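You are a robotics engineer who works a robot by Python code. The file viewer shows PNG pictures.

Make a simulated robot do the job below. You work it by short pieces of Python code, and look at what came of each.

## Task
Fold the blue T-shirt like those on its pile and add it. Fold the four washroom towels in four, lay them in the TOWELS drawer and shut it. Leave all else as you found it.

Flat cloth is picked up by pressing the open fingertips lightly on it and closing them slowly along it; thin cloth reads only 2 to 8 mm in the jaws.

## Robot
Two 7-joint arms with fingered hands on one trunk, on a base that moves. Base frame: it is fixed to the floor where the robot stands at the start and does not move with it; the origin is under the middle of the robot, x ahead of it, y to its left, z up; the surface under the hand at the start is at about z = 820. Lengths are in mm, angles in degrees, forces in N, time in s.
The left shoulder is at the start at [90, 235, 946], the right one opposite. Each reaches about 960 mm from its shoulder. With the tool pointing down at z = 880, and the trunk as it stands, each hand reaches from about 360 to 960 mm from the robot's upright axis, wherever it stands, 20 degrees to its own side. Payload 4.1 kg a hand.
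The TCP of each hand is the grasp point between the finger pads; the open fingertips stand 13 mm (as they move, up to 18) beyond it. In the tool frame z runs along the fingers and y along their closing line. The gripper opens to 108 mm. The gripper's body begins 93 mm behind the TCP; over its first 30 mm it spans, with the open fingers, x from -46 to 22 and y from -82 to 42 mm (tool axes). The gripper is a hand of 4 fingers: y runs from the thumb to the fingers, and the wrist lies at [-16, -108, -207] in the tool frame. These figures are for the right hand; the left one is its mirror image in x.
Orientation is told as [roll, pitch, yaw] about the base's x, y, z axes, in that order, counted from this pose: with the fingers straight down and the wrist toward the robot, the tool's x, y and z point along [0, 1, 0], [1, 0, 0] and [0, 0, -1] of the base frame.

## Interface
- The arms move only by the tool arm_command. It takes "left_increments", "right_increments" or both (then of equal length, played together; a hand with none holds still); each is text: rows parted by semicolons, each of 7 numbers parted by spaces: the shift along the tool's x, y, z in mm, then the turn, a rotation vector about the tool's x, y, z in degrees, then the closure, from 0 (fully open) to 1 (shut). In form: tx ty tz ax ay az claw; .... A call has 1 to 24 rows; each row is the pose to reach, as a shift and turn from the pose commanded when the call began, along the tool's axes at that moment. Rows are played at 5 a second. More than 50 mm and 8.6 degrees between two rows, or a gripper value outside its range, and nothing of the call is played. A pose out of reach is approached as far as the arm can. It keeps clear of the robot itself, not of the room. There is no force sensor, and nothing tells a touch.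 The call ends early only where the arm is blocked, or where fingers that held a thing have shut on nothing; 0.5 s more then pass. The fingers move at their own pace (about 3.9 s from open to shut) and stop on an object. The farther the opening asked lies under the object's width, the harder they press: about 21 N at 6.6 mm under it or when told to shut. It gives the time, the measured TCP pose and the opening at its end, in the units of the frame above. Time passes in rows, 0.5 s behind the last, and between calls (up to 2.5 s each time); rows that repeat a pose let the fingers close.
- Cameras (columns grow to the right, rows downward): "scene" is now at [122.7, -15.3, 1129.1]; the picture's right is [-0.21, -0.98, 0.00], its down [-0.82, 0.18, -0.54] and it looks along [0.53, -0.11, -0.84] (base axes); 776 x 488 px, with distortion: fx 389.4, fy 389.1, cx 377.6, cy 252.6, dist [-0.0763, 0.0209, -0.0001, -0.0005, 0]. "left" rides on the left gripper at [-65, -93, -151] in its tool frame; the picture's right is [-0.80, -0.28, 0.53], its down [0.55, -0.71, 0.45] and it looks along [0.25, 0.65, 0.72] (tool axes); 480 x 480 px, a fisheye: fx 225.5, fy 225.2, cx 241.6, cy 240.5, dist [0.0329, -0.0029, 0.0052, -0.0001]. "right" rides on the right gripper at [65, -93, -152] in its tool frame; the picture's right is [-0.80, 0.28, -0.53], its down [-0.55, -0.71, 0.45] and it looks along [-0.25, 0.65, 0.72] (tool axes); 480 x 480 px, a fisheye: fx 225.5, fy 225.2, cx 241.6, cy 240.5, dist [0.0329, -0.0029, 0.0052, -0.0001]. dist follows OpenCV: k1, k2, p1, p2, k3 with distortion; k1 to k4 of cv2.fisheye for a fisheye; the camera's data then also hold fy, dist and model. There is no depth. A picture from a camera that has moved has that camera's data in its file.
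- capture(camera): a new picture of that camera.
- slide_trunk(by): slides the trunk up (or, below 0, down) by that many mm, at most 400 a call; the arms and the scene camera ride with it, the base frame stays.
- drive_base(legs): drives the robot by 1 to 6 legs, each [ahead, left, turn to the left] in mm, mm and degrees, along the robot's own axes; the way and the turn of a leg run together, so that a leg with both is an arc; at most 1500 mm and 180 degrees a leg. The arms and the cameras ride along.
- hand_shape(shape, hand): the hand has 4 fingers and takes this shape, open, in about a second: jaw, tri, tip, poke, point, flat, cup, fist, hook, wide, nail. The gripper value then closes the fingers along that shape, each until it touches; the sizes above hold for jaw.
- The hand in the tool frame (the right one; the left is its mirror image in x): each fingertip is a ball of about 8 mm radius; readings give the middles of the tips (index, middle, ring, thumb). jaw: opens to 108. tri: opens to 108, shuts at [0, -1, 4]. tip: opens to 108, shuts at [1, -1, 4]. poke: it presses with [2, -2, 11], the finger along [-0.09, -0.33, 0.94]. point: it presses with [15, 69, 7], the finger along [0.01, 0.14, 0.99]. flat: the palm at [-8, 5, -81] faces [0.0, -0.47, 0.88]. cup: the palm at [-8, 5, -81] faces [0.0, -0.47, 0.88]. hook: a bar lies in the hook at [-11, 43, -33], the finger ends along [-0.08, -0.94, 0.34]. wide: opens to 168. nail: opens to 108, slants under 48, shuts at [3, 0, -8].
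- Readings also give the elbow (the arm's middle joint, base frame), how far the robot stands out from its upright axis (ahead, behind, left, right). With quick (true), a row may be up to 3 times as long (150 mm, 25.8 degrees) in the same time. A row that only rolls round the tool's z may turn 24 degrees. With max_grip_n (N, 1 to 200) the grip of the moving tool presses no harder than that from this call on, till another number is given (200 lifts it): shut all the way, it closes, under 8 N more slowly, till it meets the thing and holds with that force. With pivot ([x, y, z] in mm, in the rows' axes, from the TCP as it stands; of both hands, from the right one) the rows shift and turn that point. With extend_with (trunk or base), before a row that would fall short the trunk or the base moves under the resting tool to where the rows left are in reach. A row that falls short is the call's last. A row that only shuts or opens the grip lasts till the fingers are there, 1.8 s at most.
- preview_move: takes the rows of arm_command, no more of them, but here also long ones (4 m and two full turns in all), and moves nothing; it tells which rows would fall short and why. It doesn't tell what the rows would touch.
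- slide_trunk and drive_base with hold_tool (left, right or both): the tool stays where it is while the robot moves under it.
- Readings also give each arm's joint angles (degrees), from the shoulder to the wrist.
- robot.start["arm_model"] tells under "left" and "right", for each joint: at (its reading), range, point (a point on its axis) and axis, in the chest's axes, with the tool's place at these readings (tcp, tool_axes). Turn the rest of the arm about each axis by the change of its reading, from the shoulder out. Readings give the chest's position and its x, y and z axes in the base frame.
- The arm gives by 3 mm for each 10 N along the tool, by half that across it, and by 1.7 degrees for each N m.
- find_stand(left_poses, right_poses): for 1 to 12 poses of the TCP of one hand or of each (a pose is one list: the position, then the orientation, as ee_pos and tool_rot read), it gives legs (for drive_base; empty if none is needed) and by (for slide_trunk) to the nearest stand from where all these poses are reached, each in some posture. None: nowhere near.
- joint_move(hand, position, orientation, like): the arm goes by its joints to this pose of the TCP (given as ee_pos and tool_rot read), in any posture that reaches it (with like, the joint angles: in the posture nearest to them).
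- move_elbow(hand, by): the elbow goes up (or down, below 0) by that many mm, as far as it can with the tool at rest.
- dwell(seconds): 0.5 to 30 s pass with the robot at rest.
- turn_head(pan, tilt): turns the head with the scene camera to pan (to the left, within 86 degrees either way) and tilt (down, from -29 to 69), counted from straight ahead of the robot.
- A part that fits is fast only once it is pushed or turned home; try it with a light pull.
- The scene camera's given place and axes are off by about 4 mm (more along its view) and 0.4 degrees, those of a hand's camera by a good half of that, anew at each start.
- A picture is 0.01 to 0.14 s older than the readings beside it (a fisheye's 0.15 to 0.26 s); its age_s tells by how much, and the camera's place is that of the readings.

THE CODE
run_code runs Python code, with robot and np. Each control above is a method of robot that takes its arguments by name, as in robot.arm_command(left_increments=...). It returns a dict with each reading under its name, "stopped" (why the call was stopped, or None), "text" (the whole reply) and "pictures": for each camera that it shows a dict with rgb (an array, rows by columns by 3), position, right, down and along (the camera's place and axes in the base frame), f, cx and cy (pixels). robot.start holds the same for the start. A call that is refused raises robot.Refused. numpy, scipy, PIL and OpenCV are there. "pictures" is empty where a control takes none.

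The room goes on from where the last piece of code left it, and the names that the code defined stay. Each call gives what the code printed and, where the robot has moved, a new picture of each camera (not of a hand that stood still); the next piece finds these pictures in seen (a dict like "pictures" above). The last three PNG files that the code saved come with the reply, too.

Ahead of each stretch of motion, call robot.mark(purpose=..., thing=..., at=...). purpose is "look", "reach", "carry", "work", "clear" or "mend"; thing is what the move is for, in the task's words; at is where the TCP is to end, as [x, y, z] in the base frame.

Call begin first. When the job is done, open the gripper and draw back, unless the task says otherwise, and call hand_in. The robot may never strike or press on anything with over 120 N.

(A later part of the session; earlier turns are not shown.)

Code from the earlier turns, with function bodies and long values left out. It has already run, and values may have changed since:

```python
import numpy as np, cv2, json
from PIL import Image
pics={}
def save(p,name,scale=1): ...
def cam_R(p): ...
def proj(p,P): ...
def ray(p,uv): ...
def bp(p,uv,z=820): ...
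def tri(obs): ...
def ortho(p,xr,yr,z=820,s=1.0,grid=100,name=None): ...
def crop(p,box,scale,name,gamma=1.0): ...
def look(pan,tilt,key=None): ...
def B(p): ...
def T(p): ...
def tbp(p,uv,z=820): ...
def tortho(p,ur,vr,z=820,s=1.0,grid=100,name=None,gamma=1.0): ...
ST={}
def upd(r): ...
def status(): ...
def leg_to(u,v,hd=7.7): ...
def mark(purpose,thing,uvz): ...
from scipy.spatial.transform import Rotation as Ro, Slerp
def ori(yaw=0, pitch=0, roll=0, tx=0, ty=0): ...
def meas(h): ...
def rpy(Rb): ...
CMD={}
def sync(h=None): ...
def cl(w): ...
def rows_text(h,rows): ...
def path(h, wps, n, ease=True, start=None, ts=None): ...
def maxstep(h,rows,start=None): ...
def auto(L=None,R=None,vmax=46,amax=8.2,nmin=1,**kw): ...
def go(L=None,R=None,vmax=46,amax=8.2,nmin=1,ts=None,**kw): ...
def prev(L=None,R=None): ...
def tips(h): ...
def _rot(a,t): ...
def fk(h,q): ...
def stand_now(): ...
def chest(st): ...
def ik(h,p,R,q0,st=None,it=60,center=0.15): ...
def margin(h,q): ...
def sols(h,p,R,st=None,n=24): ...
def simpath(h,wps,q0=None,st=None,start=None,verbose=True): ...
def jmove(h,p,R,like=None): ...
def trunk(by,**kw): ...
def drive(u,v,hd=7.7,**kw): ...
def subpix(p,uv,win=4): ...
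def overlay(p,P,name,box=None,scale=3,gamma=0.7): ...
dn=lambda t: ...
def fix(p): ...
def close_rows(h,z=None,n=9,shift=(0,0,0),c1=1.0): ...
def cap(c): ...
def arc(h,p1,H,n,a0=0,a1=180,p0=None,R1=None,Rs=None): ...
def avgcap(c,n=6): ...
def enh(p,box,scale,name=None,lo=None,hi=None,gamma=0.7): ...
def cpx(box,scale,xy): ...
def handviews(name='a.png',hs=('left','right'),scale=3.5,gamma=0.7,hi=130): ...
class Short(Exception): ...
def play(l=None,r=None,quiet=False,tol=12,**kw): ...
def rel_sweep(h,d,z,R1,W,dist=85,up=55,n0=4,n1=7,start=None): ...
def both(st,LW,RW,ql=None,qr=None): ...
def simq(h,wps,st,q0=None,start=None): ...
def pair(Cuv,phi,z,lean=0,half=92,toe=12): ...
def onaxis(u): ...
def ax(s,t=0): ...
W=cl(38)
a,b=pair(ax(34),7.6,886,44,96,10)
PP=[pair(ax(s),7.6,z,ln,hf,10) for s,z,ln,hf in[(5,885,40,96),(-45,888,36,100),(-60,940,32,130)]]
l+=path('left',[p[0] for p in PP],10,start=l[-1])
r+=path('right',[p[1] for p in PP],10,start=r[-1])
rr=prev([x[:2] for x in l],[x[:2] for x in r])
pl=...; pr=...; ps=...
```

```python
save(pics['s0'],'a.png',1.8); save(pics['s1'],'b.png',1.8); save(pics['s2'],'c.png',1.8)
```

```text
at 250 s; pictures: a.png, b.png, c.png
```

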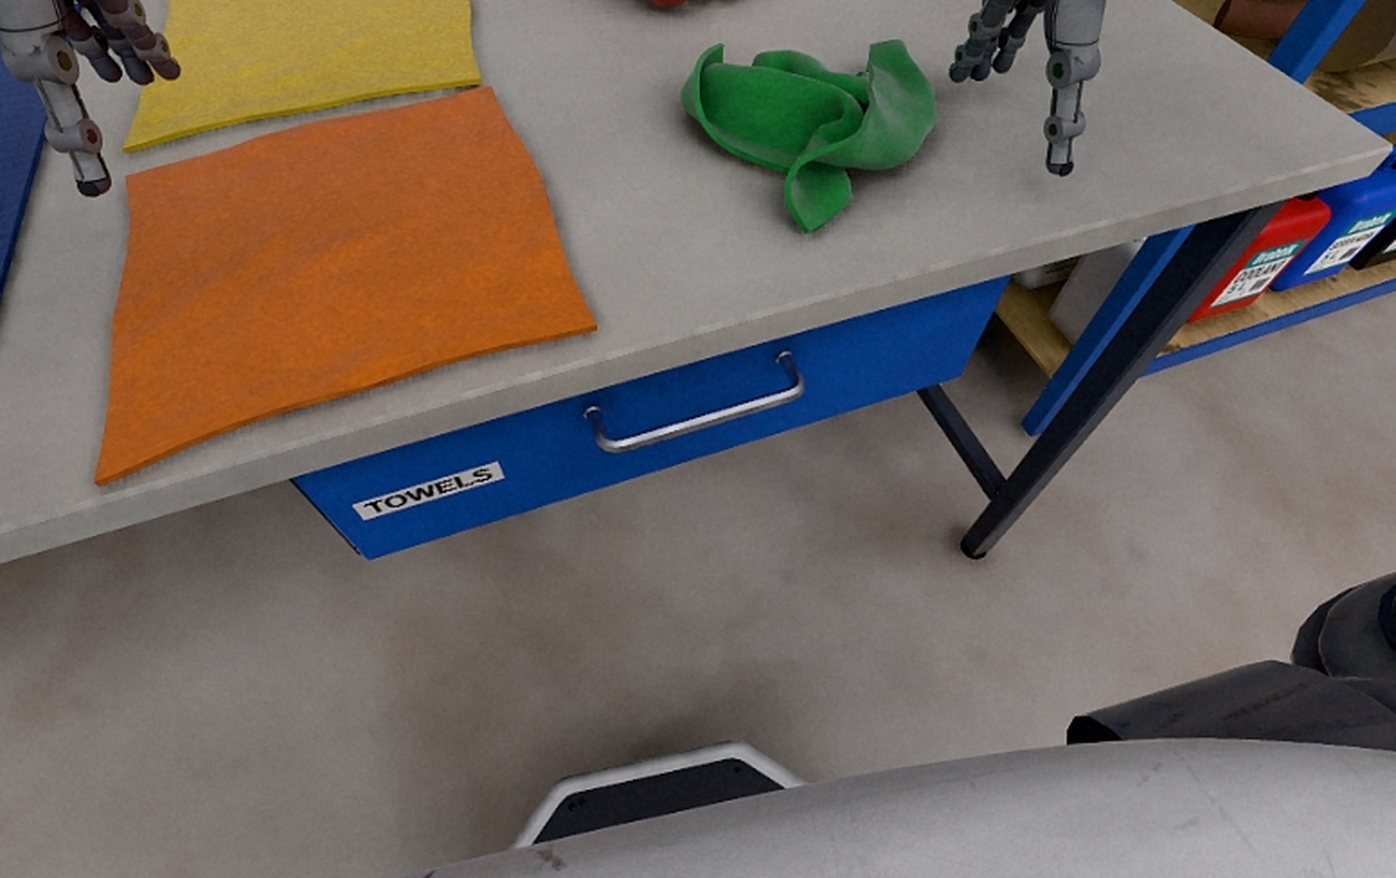

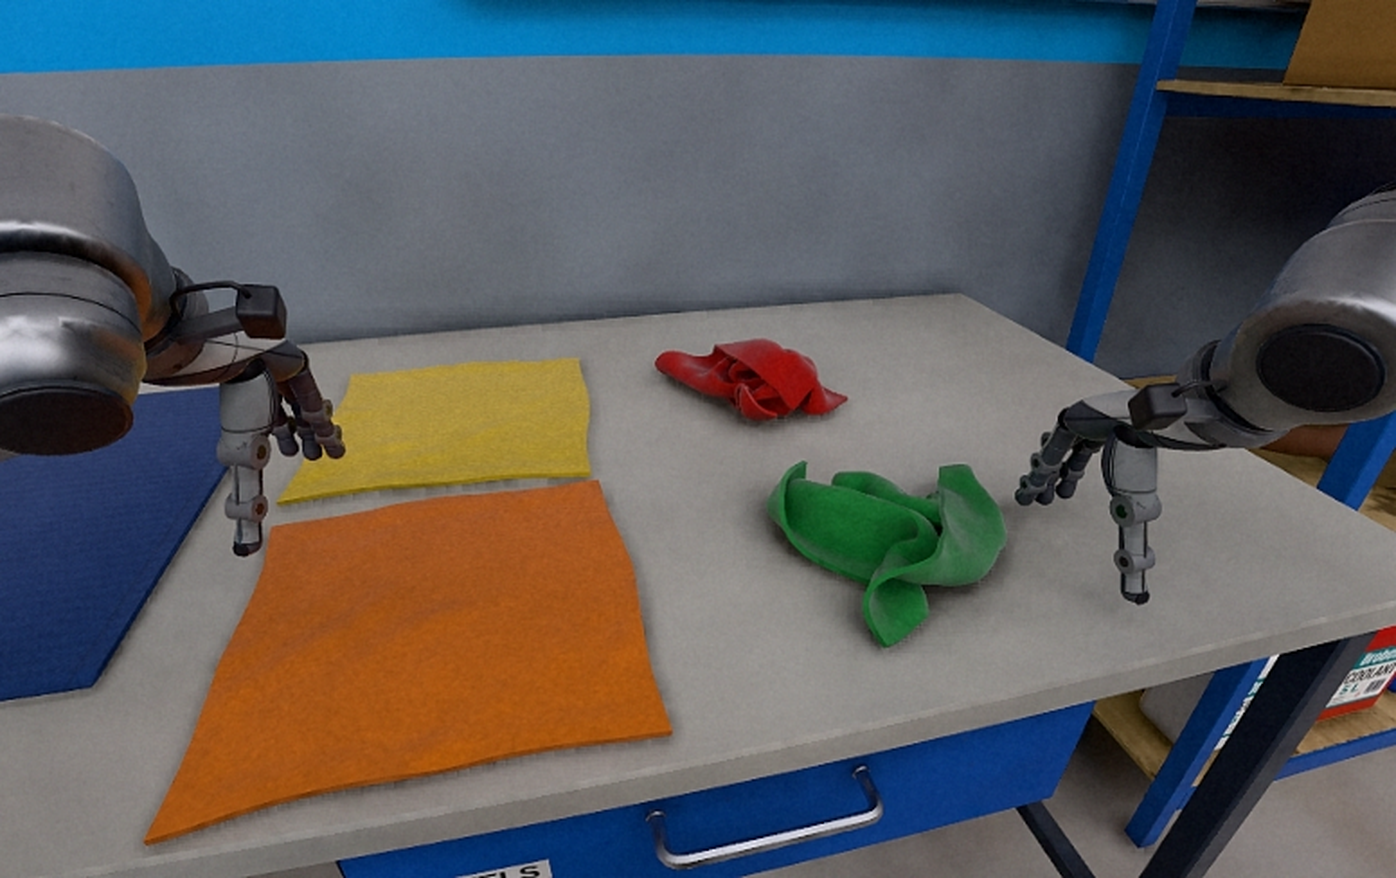

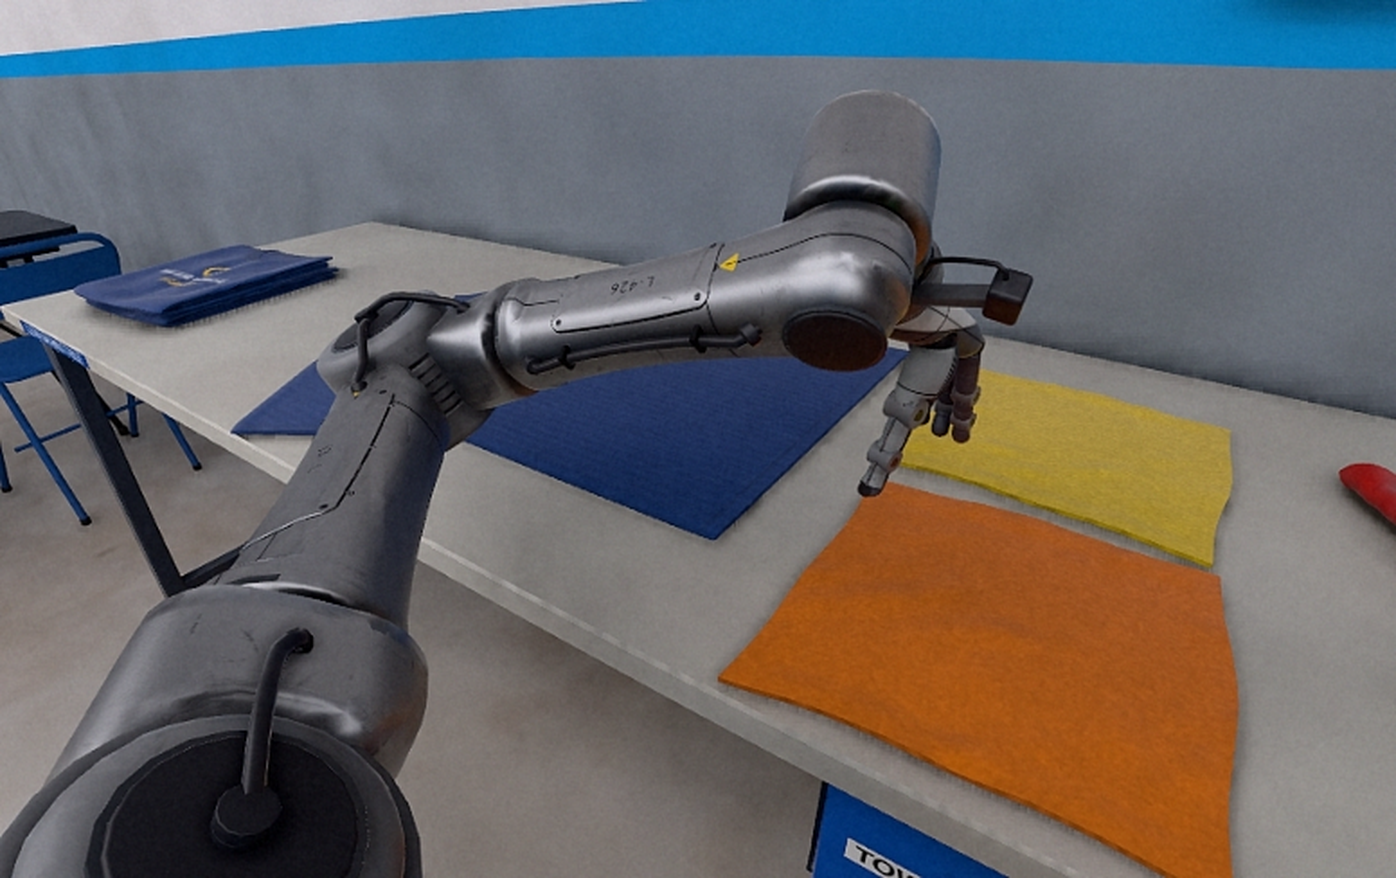

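```python
print(robot.start['arm_model']['right'] if len(str(robot.start['arm_model']['right']))<1500 else [ (j['range']) for j in robot.start['arm_model']['right']['joints']])
def foldA(uf,un,vc,half=95,toe=8,lean=45):
    W=[((uf-25,0),890,0),((uf-25,0),834,0),(((uf+un)/2,0),950,lean*0.6),((un+30,0),850,lean),((un-60,0),850,lean)]
    Ls=[];Rs=[]
    for (u,_),z,le in W:
        a,b=pair((u,vc),0,z,le,half,toe); Ls.append(a); Rs.append(b)
    return Ls,Rs
def foldB(h,uc,v0,v1,lean=40,yaw=90):
    s=1 if h=='right' else -1
    Rz=Ro.from_euler('z',s*yaw,degrees=True).as_matrix()
    return [([uc,v0-s*25,900],Rz@ori(0,0)),([uc,v0-s*25,836],Rz@ori(0,0)),([uc,(v0+v1)/2,950],Rz@ori(0,-lean*.6)),([uc,v1+s*30,865],Rz@ori(0,-lean)),([uc,v1-s*60,865],Rz@ori(0,-lean))]
for cz in (1200,1300,1400):
  for ub in (-100,-30,40,110):
    st=(ub,65,0,cz); Ls,Rs=foldA(690,400,65)
    print(cz,ub,'A',simq('left',Ls,st),simq('right',Rs,st),'B r',simq('right',foldB('right',475,205,-75),st),'B l',simq('left',foldB('left',475,-75,205),st))
```

```text
{'at': [45.53, 83.81, -18.16, 115.81, -103.49, 84.35, -139.14], 'range': [[-66.0, 170.0], [-23.0, 147.0], [-147.0, 147.0], [2.0, 144.0], [-164.0, 164.0], [-115.0, 115.0], [-172.0, 172.0]], 'point': [[66.7, -165.2, 0.6], [82.2, -236.9, 6.9], [114.7, -347.1, 7.7], [218.0, -595.9, 23.0], [307.5, -550.8, 68.9], [421.4, -355.3, 127.7], [454.7, -355.3, 84.0]], 'axis': [[-0.001, -0.9552, 0.296], [-0.6982, -0.2112, -0.6841], [0.2831, -0.9591, 0.0071], [-0.4072, -0.1135, 0.9063], [0.6584, 0.6512, 0.3774], [-0.5205, 0.7562, -0.3966], [0.6058, -0.0003, -0.7956]], 'slides': [False, False, False, False, False, False, False], 'tcp': [530.7, -339.2, -78.7], 'tool_axes': [[-0.0001, 1.0, -0.0004], [1.0, 0.0001, 0.005], [0.005, -0.0004, -1.0]]}
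1200 -100 A (0, 19) (0, 19) B r (0, 34) B l (0, 34)
1200 -30 A (0, 12) (0, 13) B r (0, 19) B l (0, 19)
1200 40 A (0, 3) (0, 4) B r (0, 7) B l (0, 7)
1200 110 A (15, 0) (15, 0) B r (0, 0) B l (0, 0)
1300 -100 A (0, 33) (0, 34) B r (0, 36) B l (0, 35)
1300 -30 A (0, 23) (0, 24) B r (0, 27) B l (0, 27)
1300 40 A (0, 15) (0, 16) B r (0, 15) B l (0, 16)
1300 110 A (0, 9) (0, 9) B r (0, 6) B l (0, 7)
1400 -100 A (0, 24) (0, 23) B r (0, 5) B l (0, 7)
1400 -30 A (0, 38) (0, 39) B r (0, 21) B l (0, 26)
1400 40 A (0, 31) (0, 31) B r (0, 28) B l (0, 30)
1400 110 A (0, 25) (0, 25) B r (0, 21) B l (0, 21)
at 250 s; pictures: none, as the robot has not moved
```

```python
for cz in (1150,1250,1330,1400):
  for ub in (120,190,260):
    st=(ub,65,0,cz); Ls,Rs=foldA(1005,715,65)
    print(cz,ub,'A',simq('left',Ls,st),simq('right',Rs,st),'B r',simq('right',foldB('right',790,205,-75),st),'B r70',simq('right',foldB('right',790,205,-75,yaw=70),st))
print(ST['stands out ahead, behind, left, right'] if 'stands out ahead, behind, left, right' in ST else [k for k in ST])
```

```text
1150 120 A (0, 20) (0, 20) B r (0, 34) B r70 (0, 39)
1150 190 A (0, 13) (0, 13) B r (0, 38) B r70 (0, 25)
1150 260 A (0, 8) (0, 9) B r (0, 22) B r70 (0, 12)
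1250 120 A (0, 15) (0, 14) B r (0, 28) B r70 (0, 41)
1250 190 A (0, 29) (0, 30) B r (0, 37) B r70 (0, 30)
1250 260 A (0, 21) (0, 21) B r (0, 28) B r70 (0, 19)
1330 120 A (176, -23) (176, -23) B r (7, -9) B r70 (0, 36)
1330 190 A (0, 31) (0, 30) B r (0, 36) B r70 (0, 38)
1330 260 A (0, 31) (0, 31) B r (0, 35) B r70 (0, 27)
1400 120 A (206, -23) (42, -3) B r (47, -23) B r70 (0, 16)
1400 190 A (0, 12) (0, 10) B r (0, -4) B r70 (0, 37)
1400 260 A (0, 38) (0, 38) B r (0, 19) B r70 (0, 37)
['stopped', 'time_s', 'left_ee_pos', 'left_tool_rot', 'left_grip_width', 'left_shape', 'left_fingertips', 'left_joint angles', 'left_elbow', 'right_ee_pos', 'right_tool_rot', 'right_grip_width', 'right_shape', 'right_fingertips', 'right_joint angles', 'right_elbow', 'trunk travel left (down, up)', 'robot x, y, heading', 'stands out', 'chest position', 'chest axes', 'head pan, tilt', 'arm_model', "left joints allow a turn about the tool's z of", "right joints allow a turn about the tool's z of", 'stopped in row 5 (left hand)', 'left hand out of reach, approached as far as the arm can', 'cut short']
at 250 s; pictures: none, as the robot has not moved
```

```python
mark('reach','orange towel',[400,-20,940])
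r=drive(110,60); print(r['stopped']); status(); print(ST['stands out'])
p=look(-8,60); p=avgcap('scene',4); pics['w0']=p
save(p,'a.png',1.8)
tortho(p,(330,1180),(-740,400),z=824,s=1.2,grid=100,name='b.png')
```

```text
None
left uvz [378.5 225.6 939.8] rot [6.3, -31.6, 0.3] w 39.6 q [ -8.  47. -84. 120. -75. -78.  98.] elb [ 131.  566. 1128.]
right uvz [398.8 -34.3 940.4] rot [-6.5, -31.5, 24.2] w 39.6 q [-14.  40. -72. 119. -75. -59.  87.] elb [  87. -392. 1106.]
base uv [104.  70.] hd 7.1 chest z 1408.7 t 256.6 stopped None
[340.0, 290.0, 570.0, 540.0]
at 258 s; pictures: scene, right, left, a.png, b.png
```

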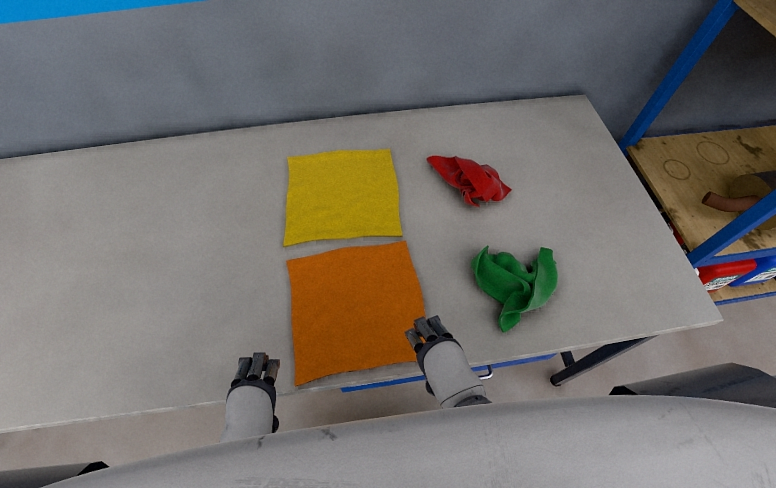

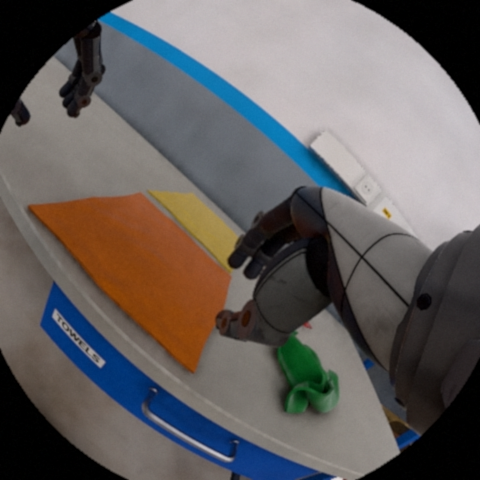

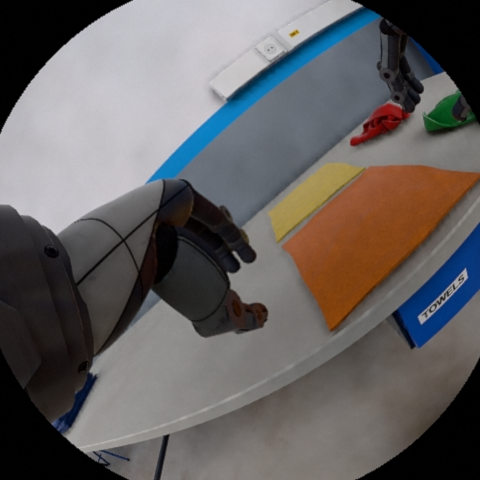

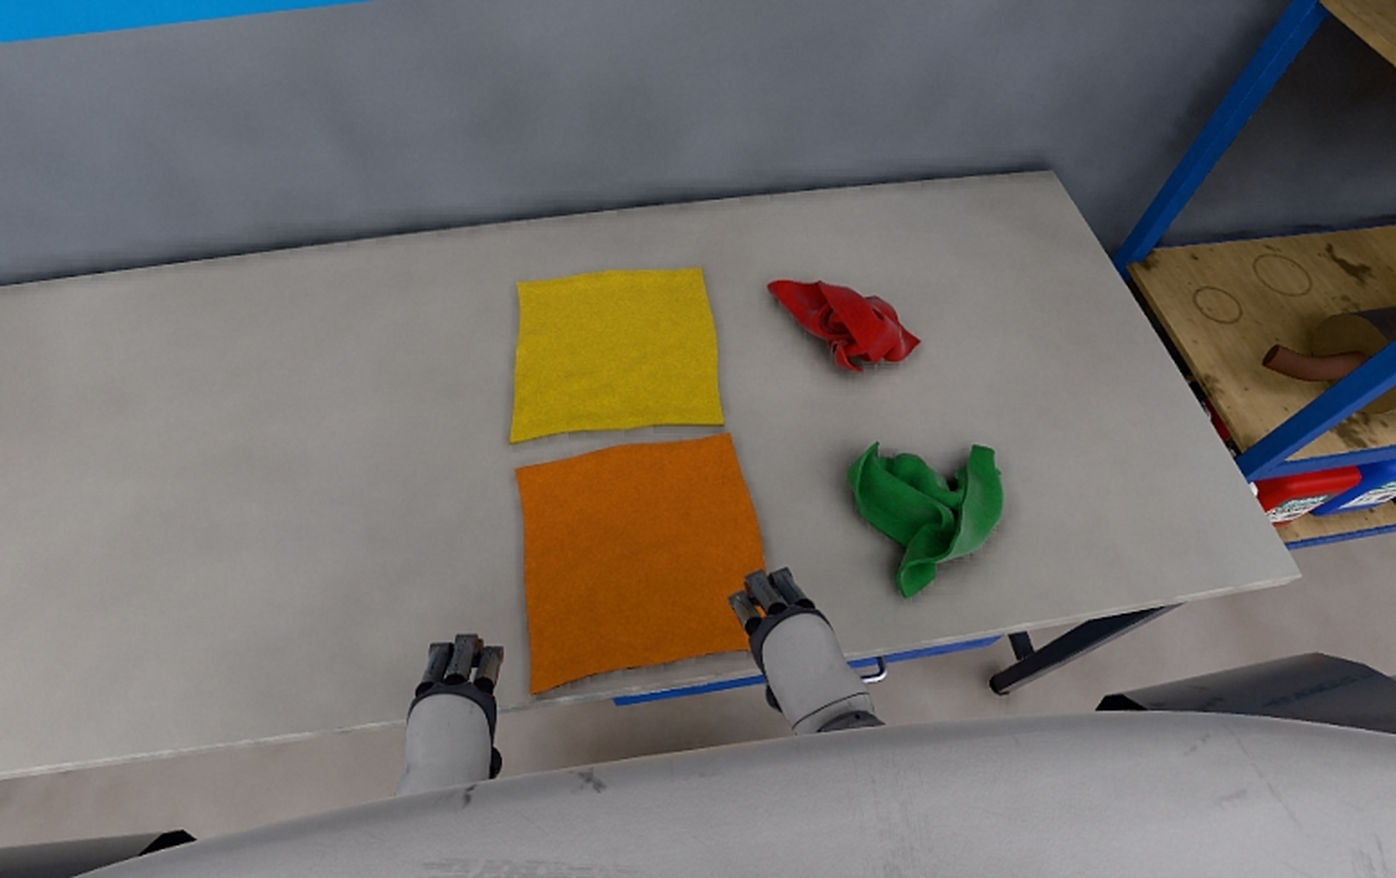

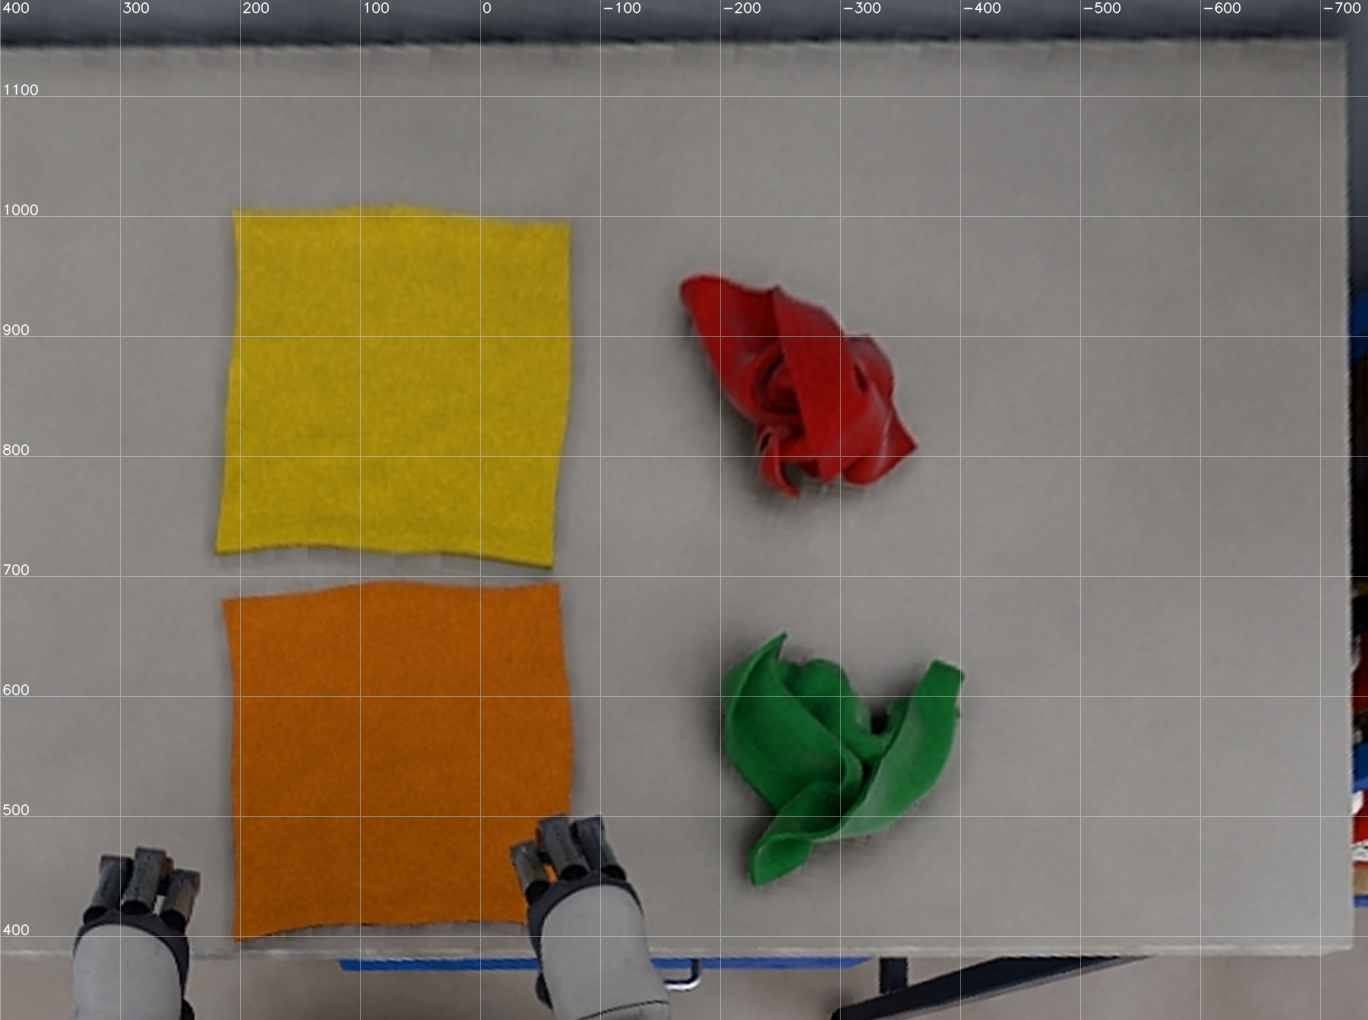

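```python
pics['wr0']=avgcap('right',4); pics['wl0']=avgcap('left',4)
RL=ori(-3,2); RR=ori(5,2); W=cl(46)
pl=np.array([662,170,833.]); pr=np.array([664,-22,833.])
L=[(pl+[-60,10,75],ori(-3,-6),W),(pl+[0,0,22],RL,W),(pl,RL,W)]
R=[(pr+[-60,-3,75],ori(6,-6),W),(pr+[0,0,22],RR,W),(pr,RR,W)]
mark('reach','orange towel',pr)
go(L,R,vmax=40)
print(tips('left'),tips('right'))
handviews('a.png',hi=220)
p=avgcap('scene',3); tortho(p,(330,1050),(-200,330),z=824,s=1.4,grid=50,name='b.png')
```

```text
left at [662.5 169.2 834.1] err [ 0.5 -0.8  1.1] ang 0.1 w 45.6 q [ 25  30 -67  95   1 -64  74] elb [ 362.  458. 1105.]
right at [663.8 -22.4 833.8] err [-0.2 -0.4  0.8] ang 0.3 w 46.4 q [ 20  23 -57  93  -1 -64  61] elb [ 326. -288. 1075.]
[[692.1 158.2 829.6]
 [693.3 176.8 829.6]
 [695.1 194.8 833. ]
 [631.3 173.3 831.8]] [[692.5 -10.6 829. ]
 [694.2 -30.1 829.1]
 [697.7 -47.3 833.2]
 [632.8 -27.8 832.2]]
at 260 s; pictures: scene, right, left, a.png, b.png
```

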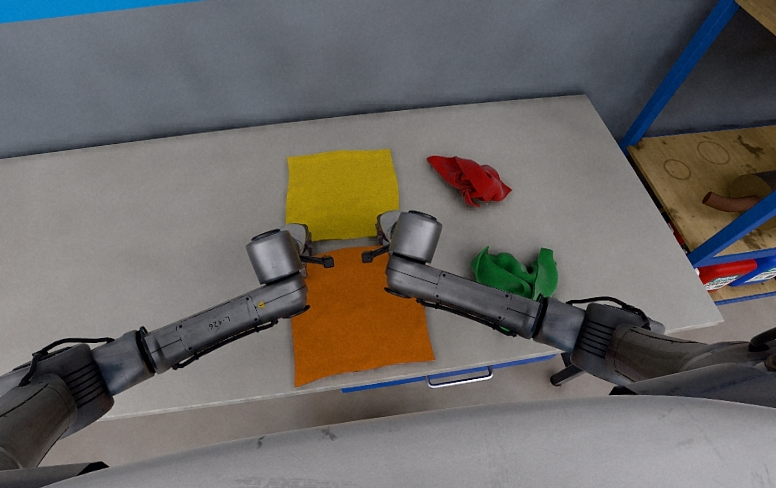

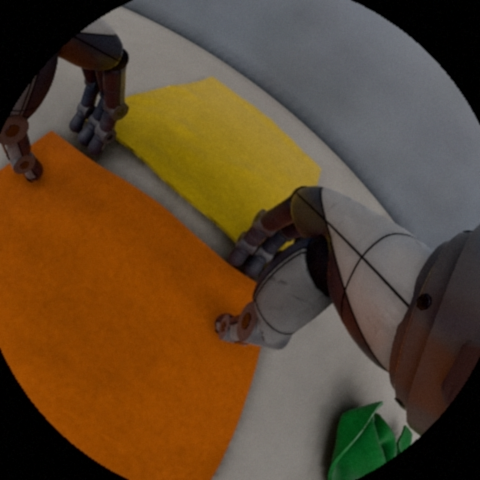

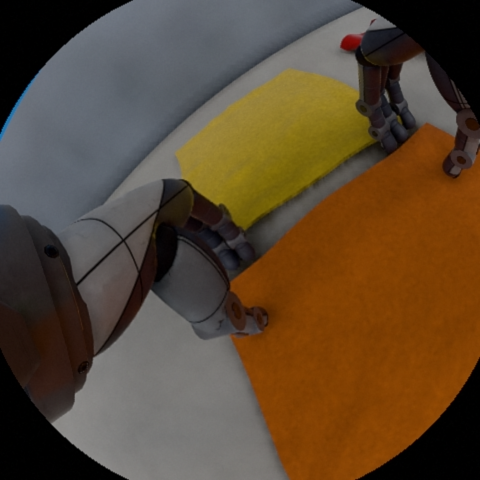

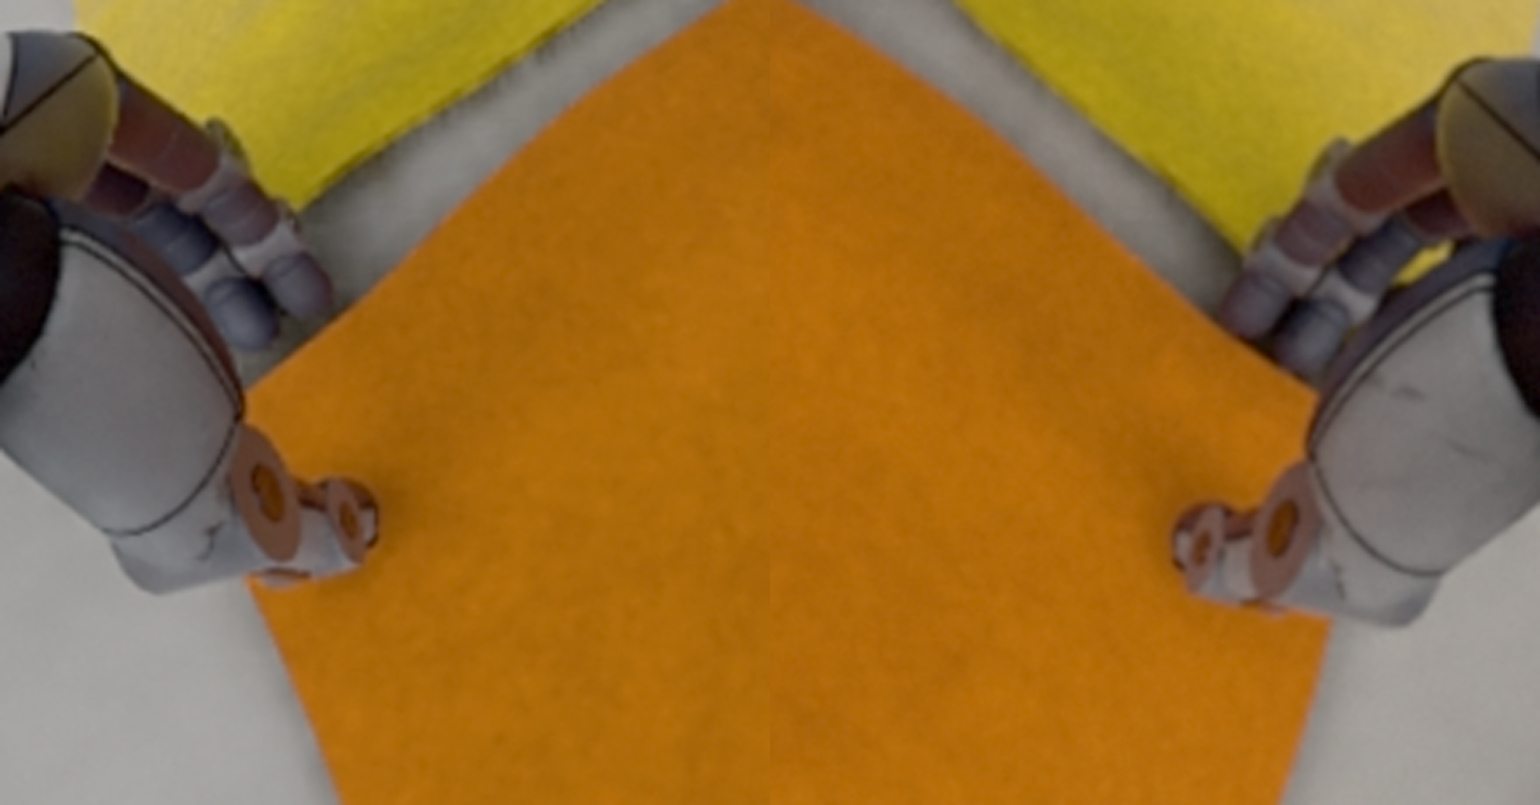

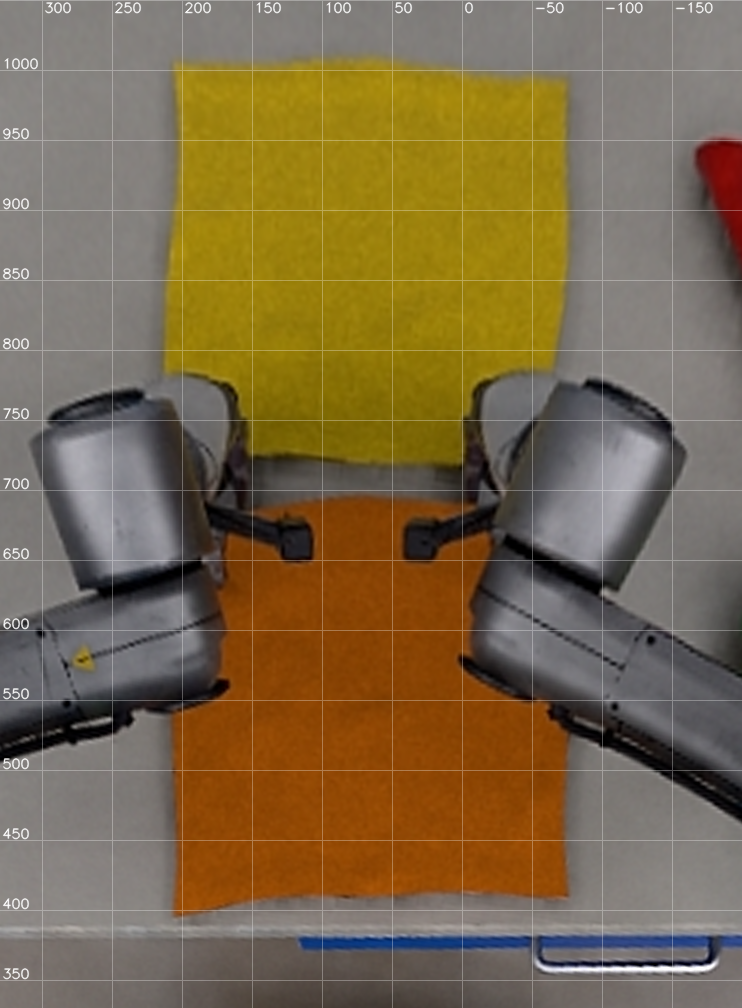

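```python
pics['w1']=p
mark('work','orange towel',[650,-22,832])
l=close_rows('left',831.5,13,(-15,0,0)); r=close_rows('right',831.5,13,(-14,0,0))
play(l,r)
print(ST['left_fingertips'],ST['right_fingertips'])
handviews('a.png',hi=220)
```

```text
left at [647.7 168.3 833. ] err [ 0.7 -1.7  1.5] ang 0.2 w 8.4 q [ 24  30 -67  97  -1 -65  75] elb [ 351.  461. 1101.]
right at [650.9 -22.3 832.8] err [ 0.9 -0.3  1.3] ang 0.2 w 10.0 q [ 18  23 -57  94  -3 -65  62] elb [ 316. -291. 1071.]
[[-8.3, 12.5, 4.9], [10.3, 10.9, 2.8], [27.2, 7.8, -0.7], [-2.4, -5.1, 1.2]] [[8.6, 12.0, 5.0], [-8.7, 14.1, 3.7], [-28.3, 7.6, 0.1], [2.1, -3.5, -0.3]]
at 263 s; pictures: scene, right, left, a.png
```

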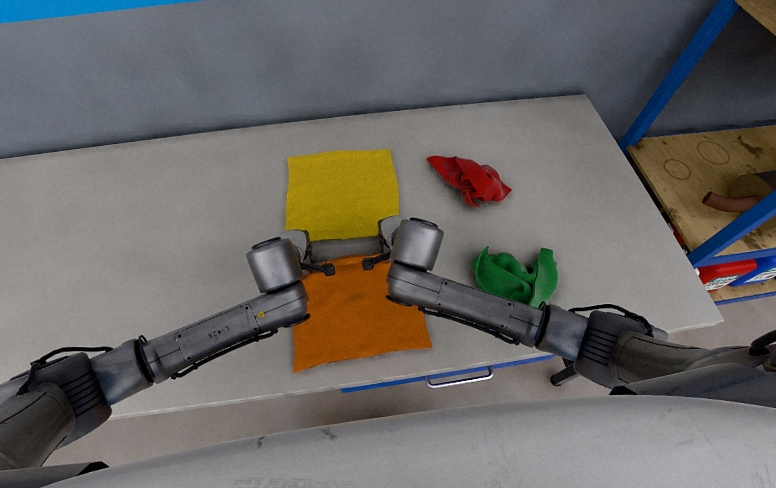

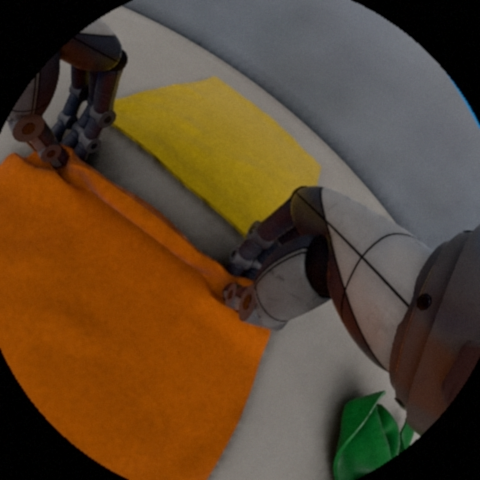

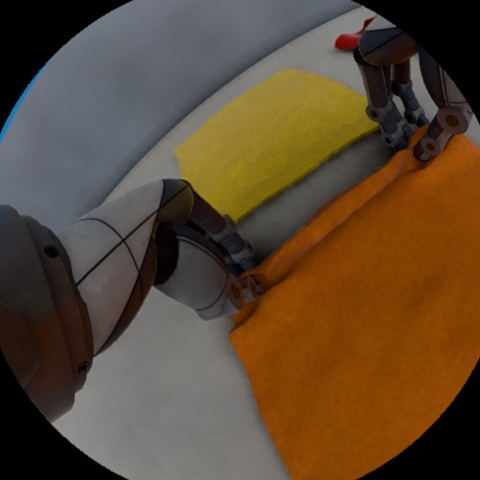

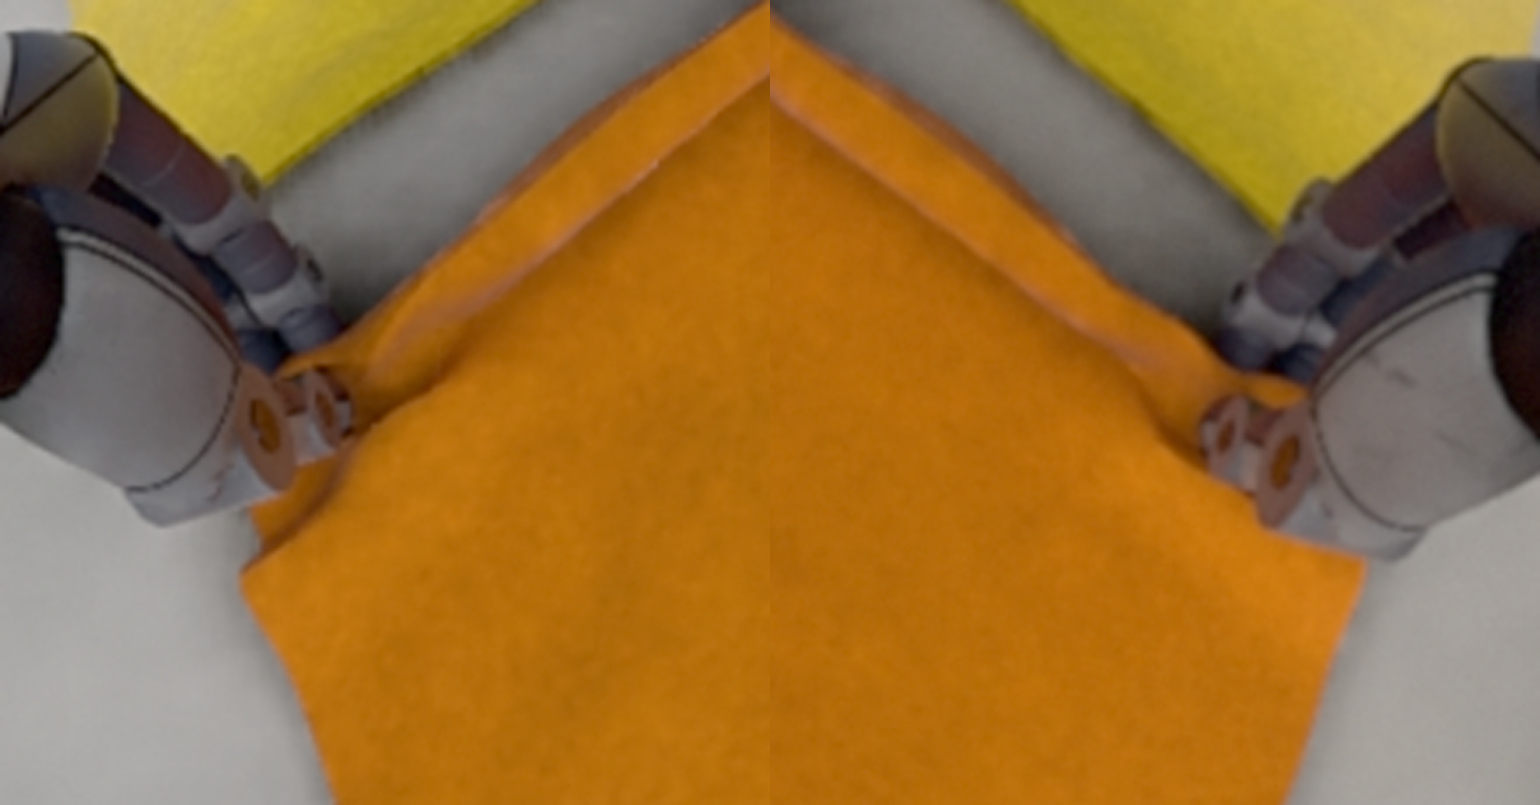

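```python
p=avgcap('scene',3); tortho(p,(330,800),(-150,290),z=824,s=2,grid=50,name='b.png')
```

```text
at 263 s; pictures: b.png
```

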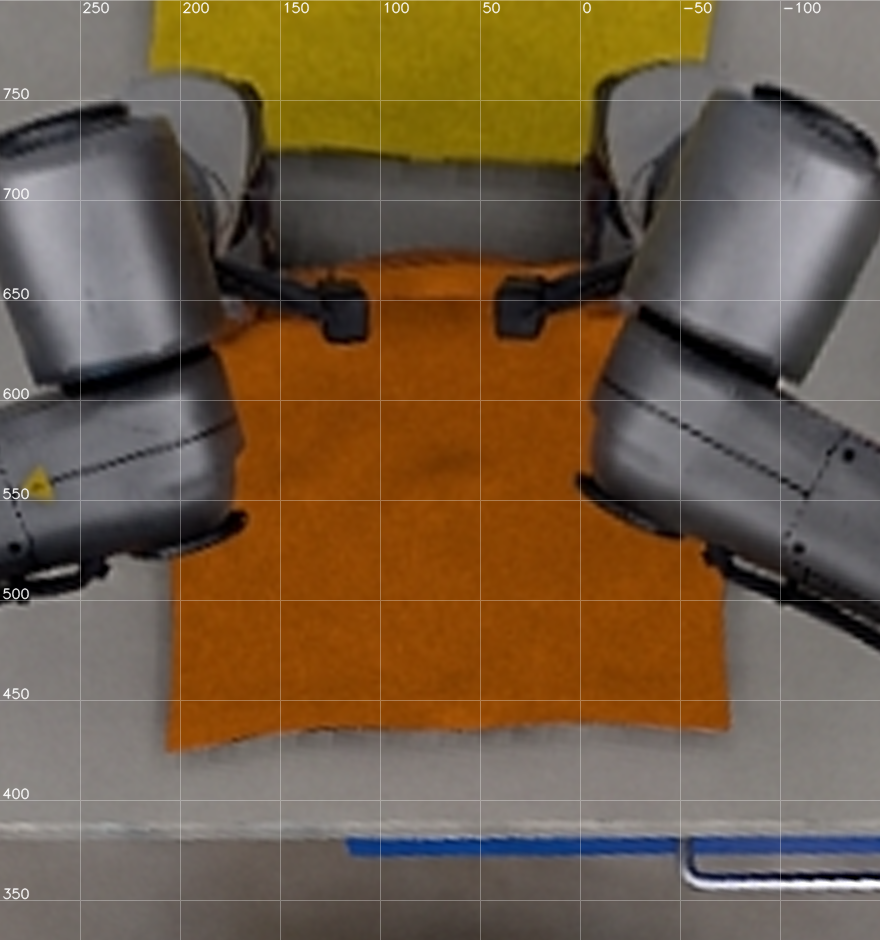

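```python
def arc2(h,p1,R1,H,n):
    p0=CMD[h][0].copy(); p1=np.array(p1,float); c=CMD[h][2]
    sl=Slerp([0,1],Ro.from_matrix(np.array([CMD[h][1],R1]))); out=[]
    for s in np.arange(1,n+1)/n:
        f=0.55*(1-np.cos(np.pi*s))/2+0.45*s
        p=p0+(p1-p0)*f; p[2]=p0[2]+(p1[2]-p0[2])*s+H*np.sin(np.pi*s)
        out.append((p,sl(s).as_matrix(),c))
    return out
def lean(yaw,le,toe=0): return Ro.from_euler('z',yaw,degrees=True).as_matrix()@ori(toe,-le)
l=arc2('left',[488,162,856],lean(0,38,-3),58,12); r=arc2('right',[495,-30,856],lean(0,38,5),58,12)
mark('work','orange towel',[495,-30,856])
play(l,r)
print(tips('left'),tips('right'))
pl_,pr_=avgcap('left',3),avgcap('right',3)
Image.fromarray(np.hstack([enh(pl_,(180,100,480,420),2.4,hi=220),enh(pr_,(0,100,300,420),2.4,hi=220)])).save('a.png')
p=avgcap('scene',3); tortho(p,(330,800),(-150,290),z=830,s=2,grid=50,name='b.png')
```

```text
left at [488.5 160.9 856. ] err [ 0.5 -1.1  0. ] ang 0.3 w 2.8 q [  2  32 -79  95 -74 -71 111] elb [ 198.  485. 1069.]
right at [495.1 -30.2 855.5] err [ 0.1 -0.2 -0.5] ang 0.2 w 6.0 q [ -7  29 -65  94 -82 -57 107] elb [ 136. -333. 1063.]
[[500.8 150.  859.7]
 [500.3 169.6 859.3]
 [491.7 187.7 858.2]
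 [485.8 159.1 852.3]] [[507.8 -21.2 859.5]
 [510.7 -38.3 859.4]
 [501.9 -57.7 860.8]
 [493.1 -28.4 852.9]]
at 267 s; pictures: scene, right, left, a.png, b.png
```

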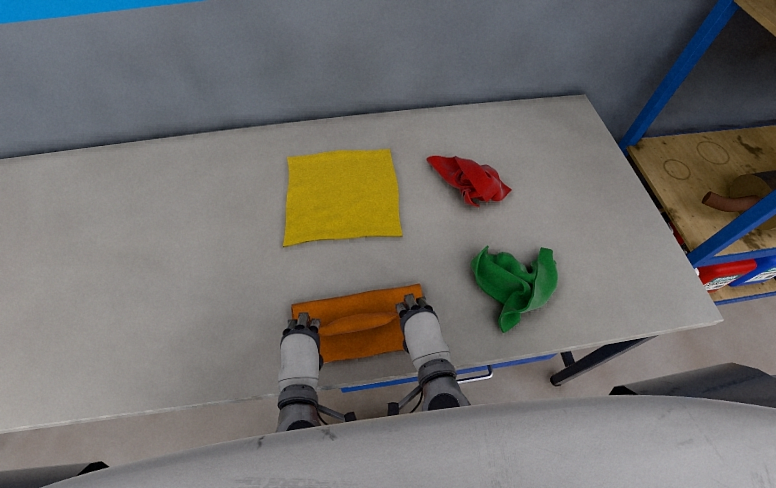

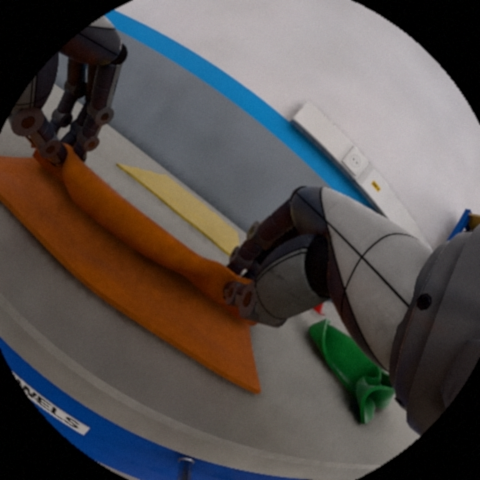

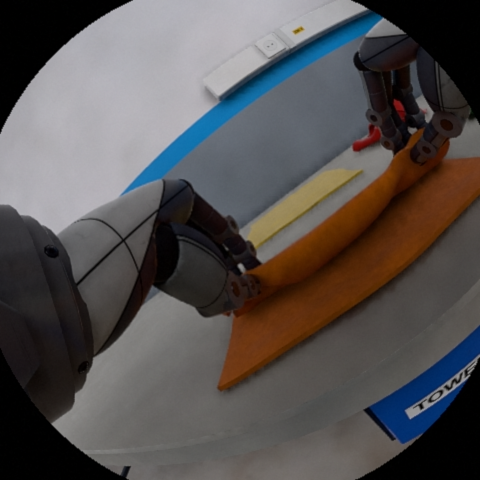

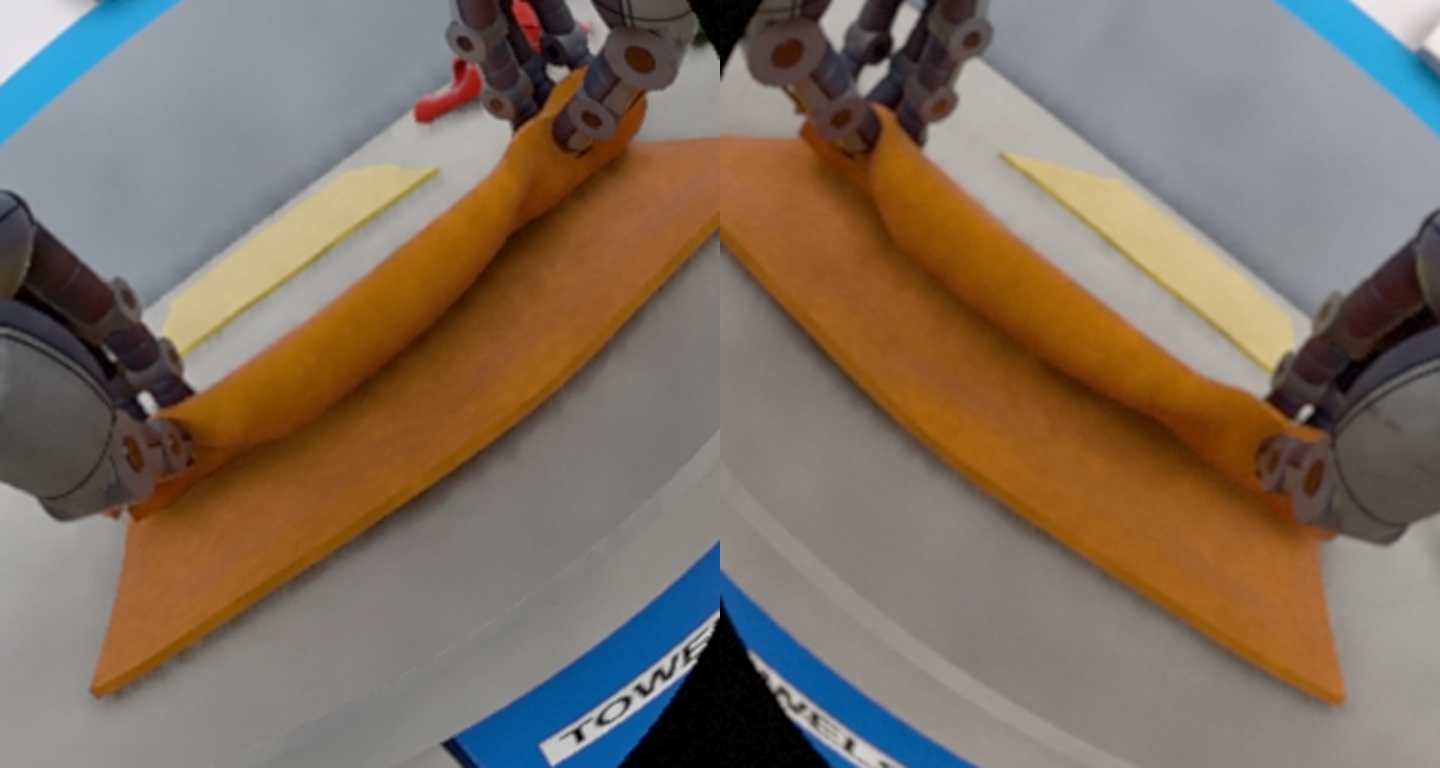

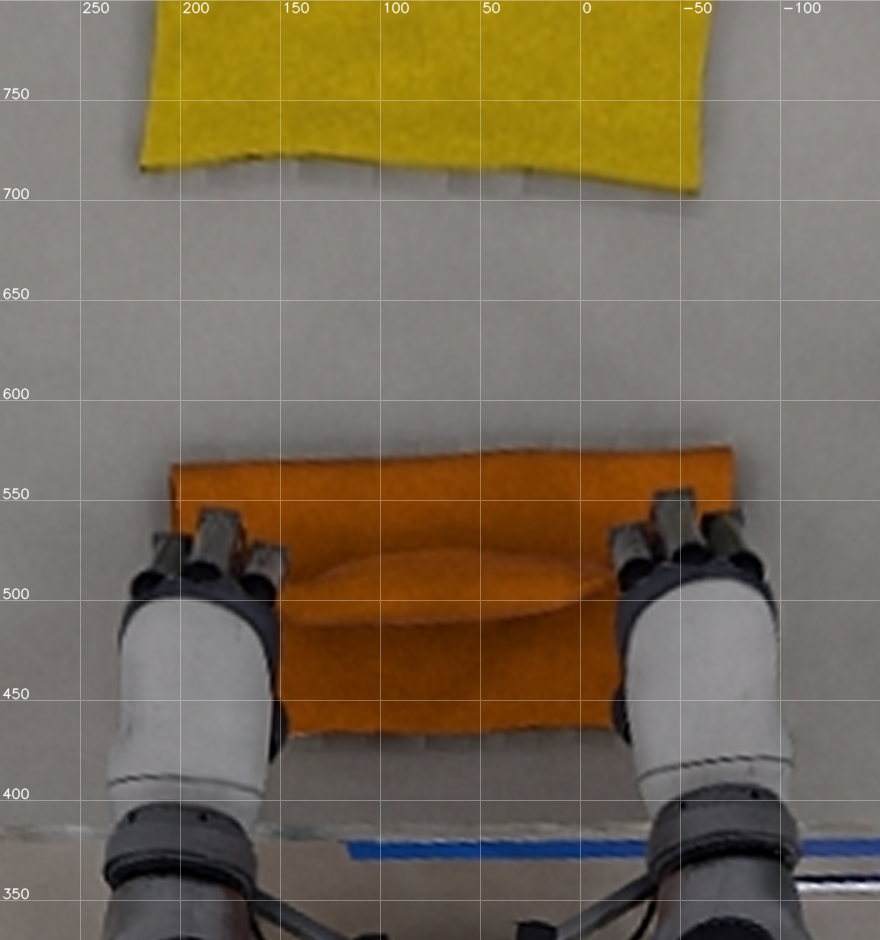

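```python
mark('work','orange towel',[395,-30,900])
l=rel_sweep('left',(-1,0,0),848,lean(0,4,-3),cl(34),dist=80,up=50,n0=5,n1=7)
r=rel_sweep('right',(-1,0,0),848,lean(0,4,5),cl(34),dist=80,up=50,n0=5,n1=7)
print(maxstep('left',l),maxstep('right',r))
print(simq('left',[w[:2] for w in l[4::2]]+[l[-1][:2]],stand_now()),simq('right',[w[:2] for w in r[4::2]]+[r[-1][:2]],stand_now()))
play(l,r)
pl_,pr_=avgcap('left',3),avgcap('right',3)
Image.fromarray(np.hstack([enh(pl_,(180,100,480,420),2.4,hi=220),enh(pr_,(0,100,300,420),2.4,hi=220)])).save('a.png')
p=avgcap('scene',3); tortho(p,(330,800),(-150,290),z=830,s=2,grid=50,name='b.png')
```

```text
(np.float64(28.537130964970572), np.float64(5.666666666666675)) (np.float64(28.537130964970572), np.float64(5.666666666666675))
(0, 18) (0, 18)
left at [393.  161.1 898.3] err [ 0.  -0.9  0.3] ang 0.2 w 35.6 q [ -3  35 -79 126 -36 -83  80] elb [ 167.  500. 1077.]
right at [401.4 -30.3 897.6] err [ 1.4 -0.3 -0.4] ang 0.3 w 34.4 q [-12  30 -67 126 -36 -74  66] elb [ 100. -337. 1070.]
at 270 s; pictures: scene, right, left, a.png, b.png
```

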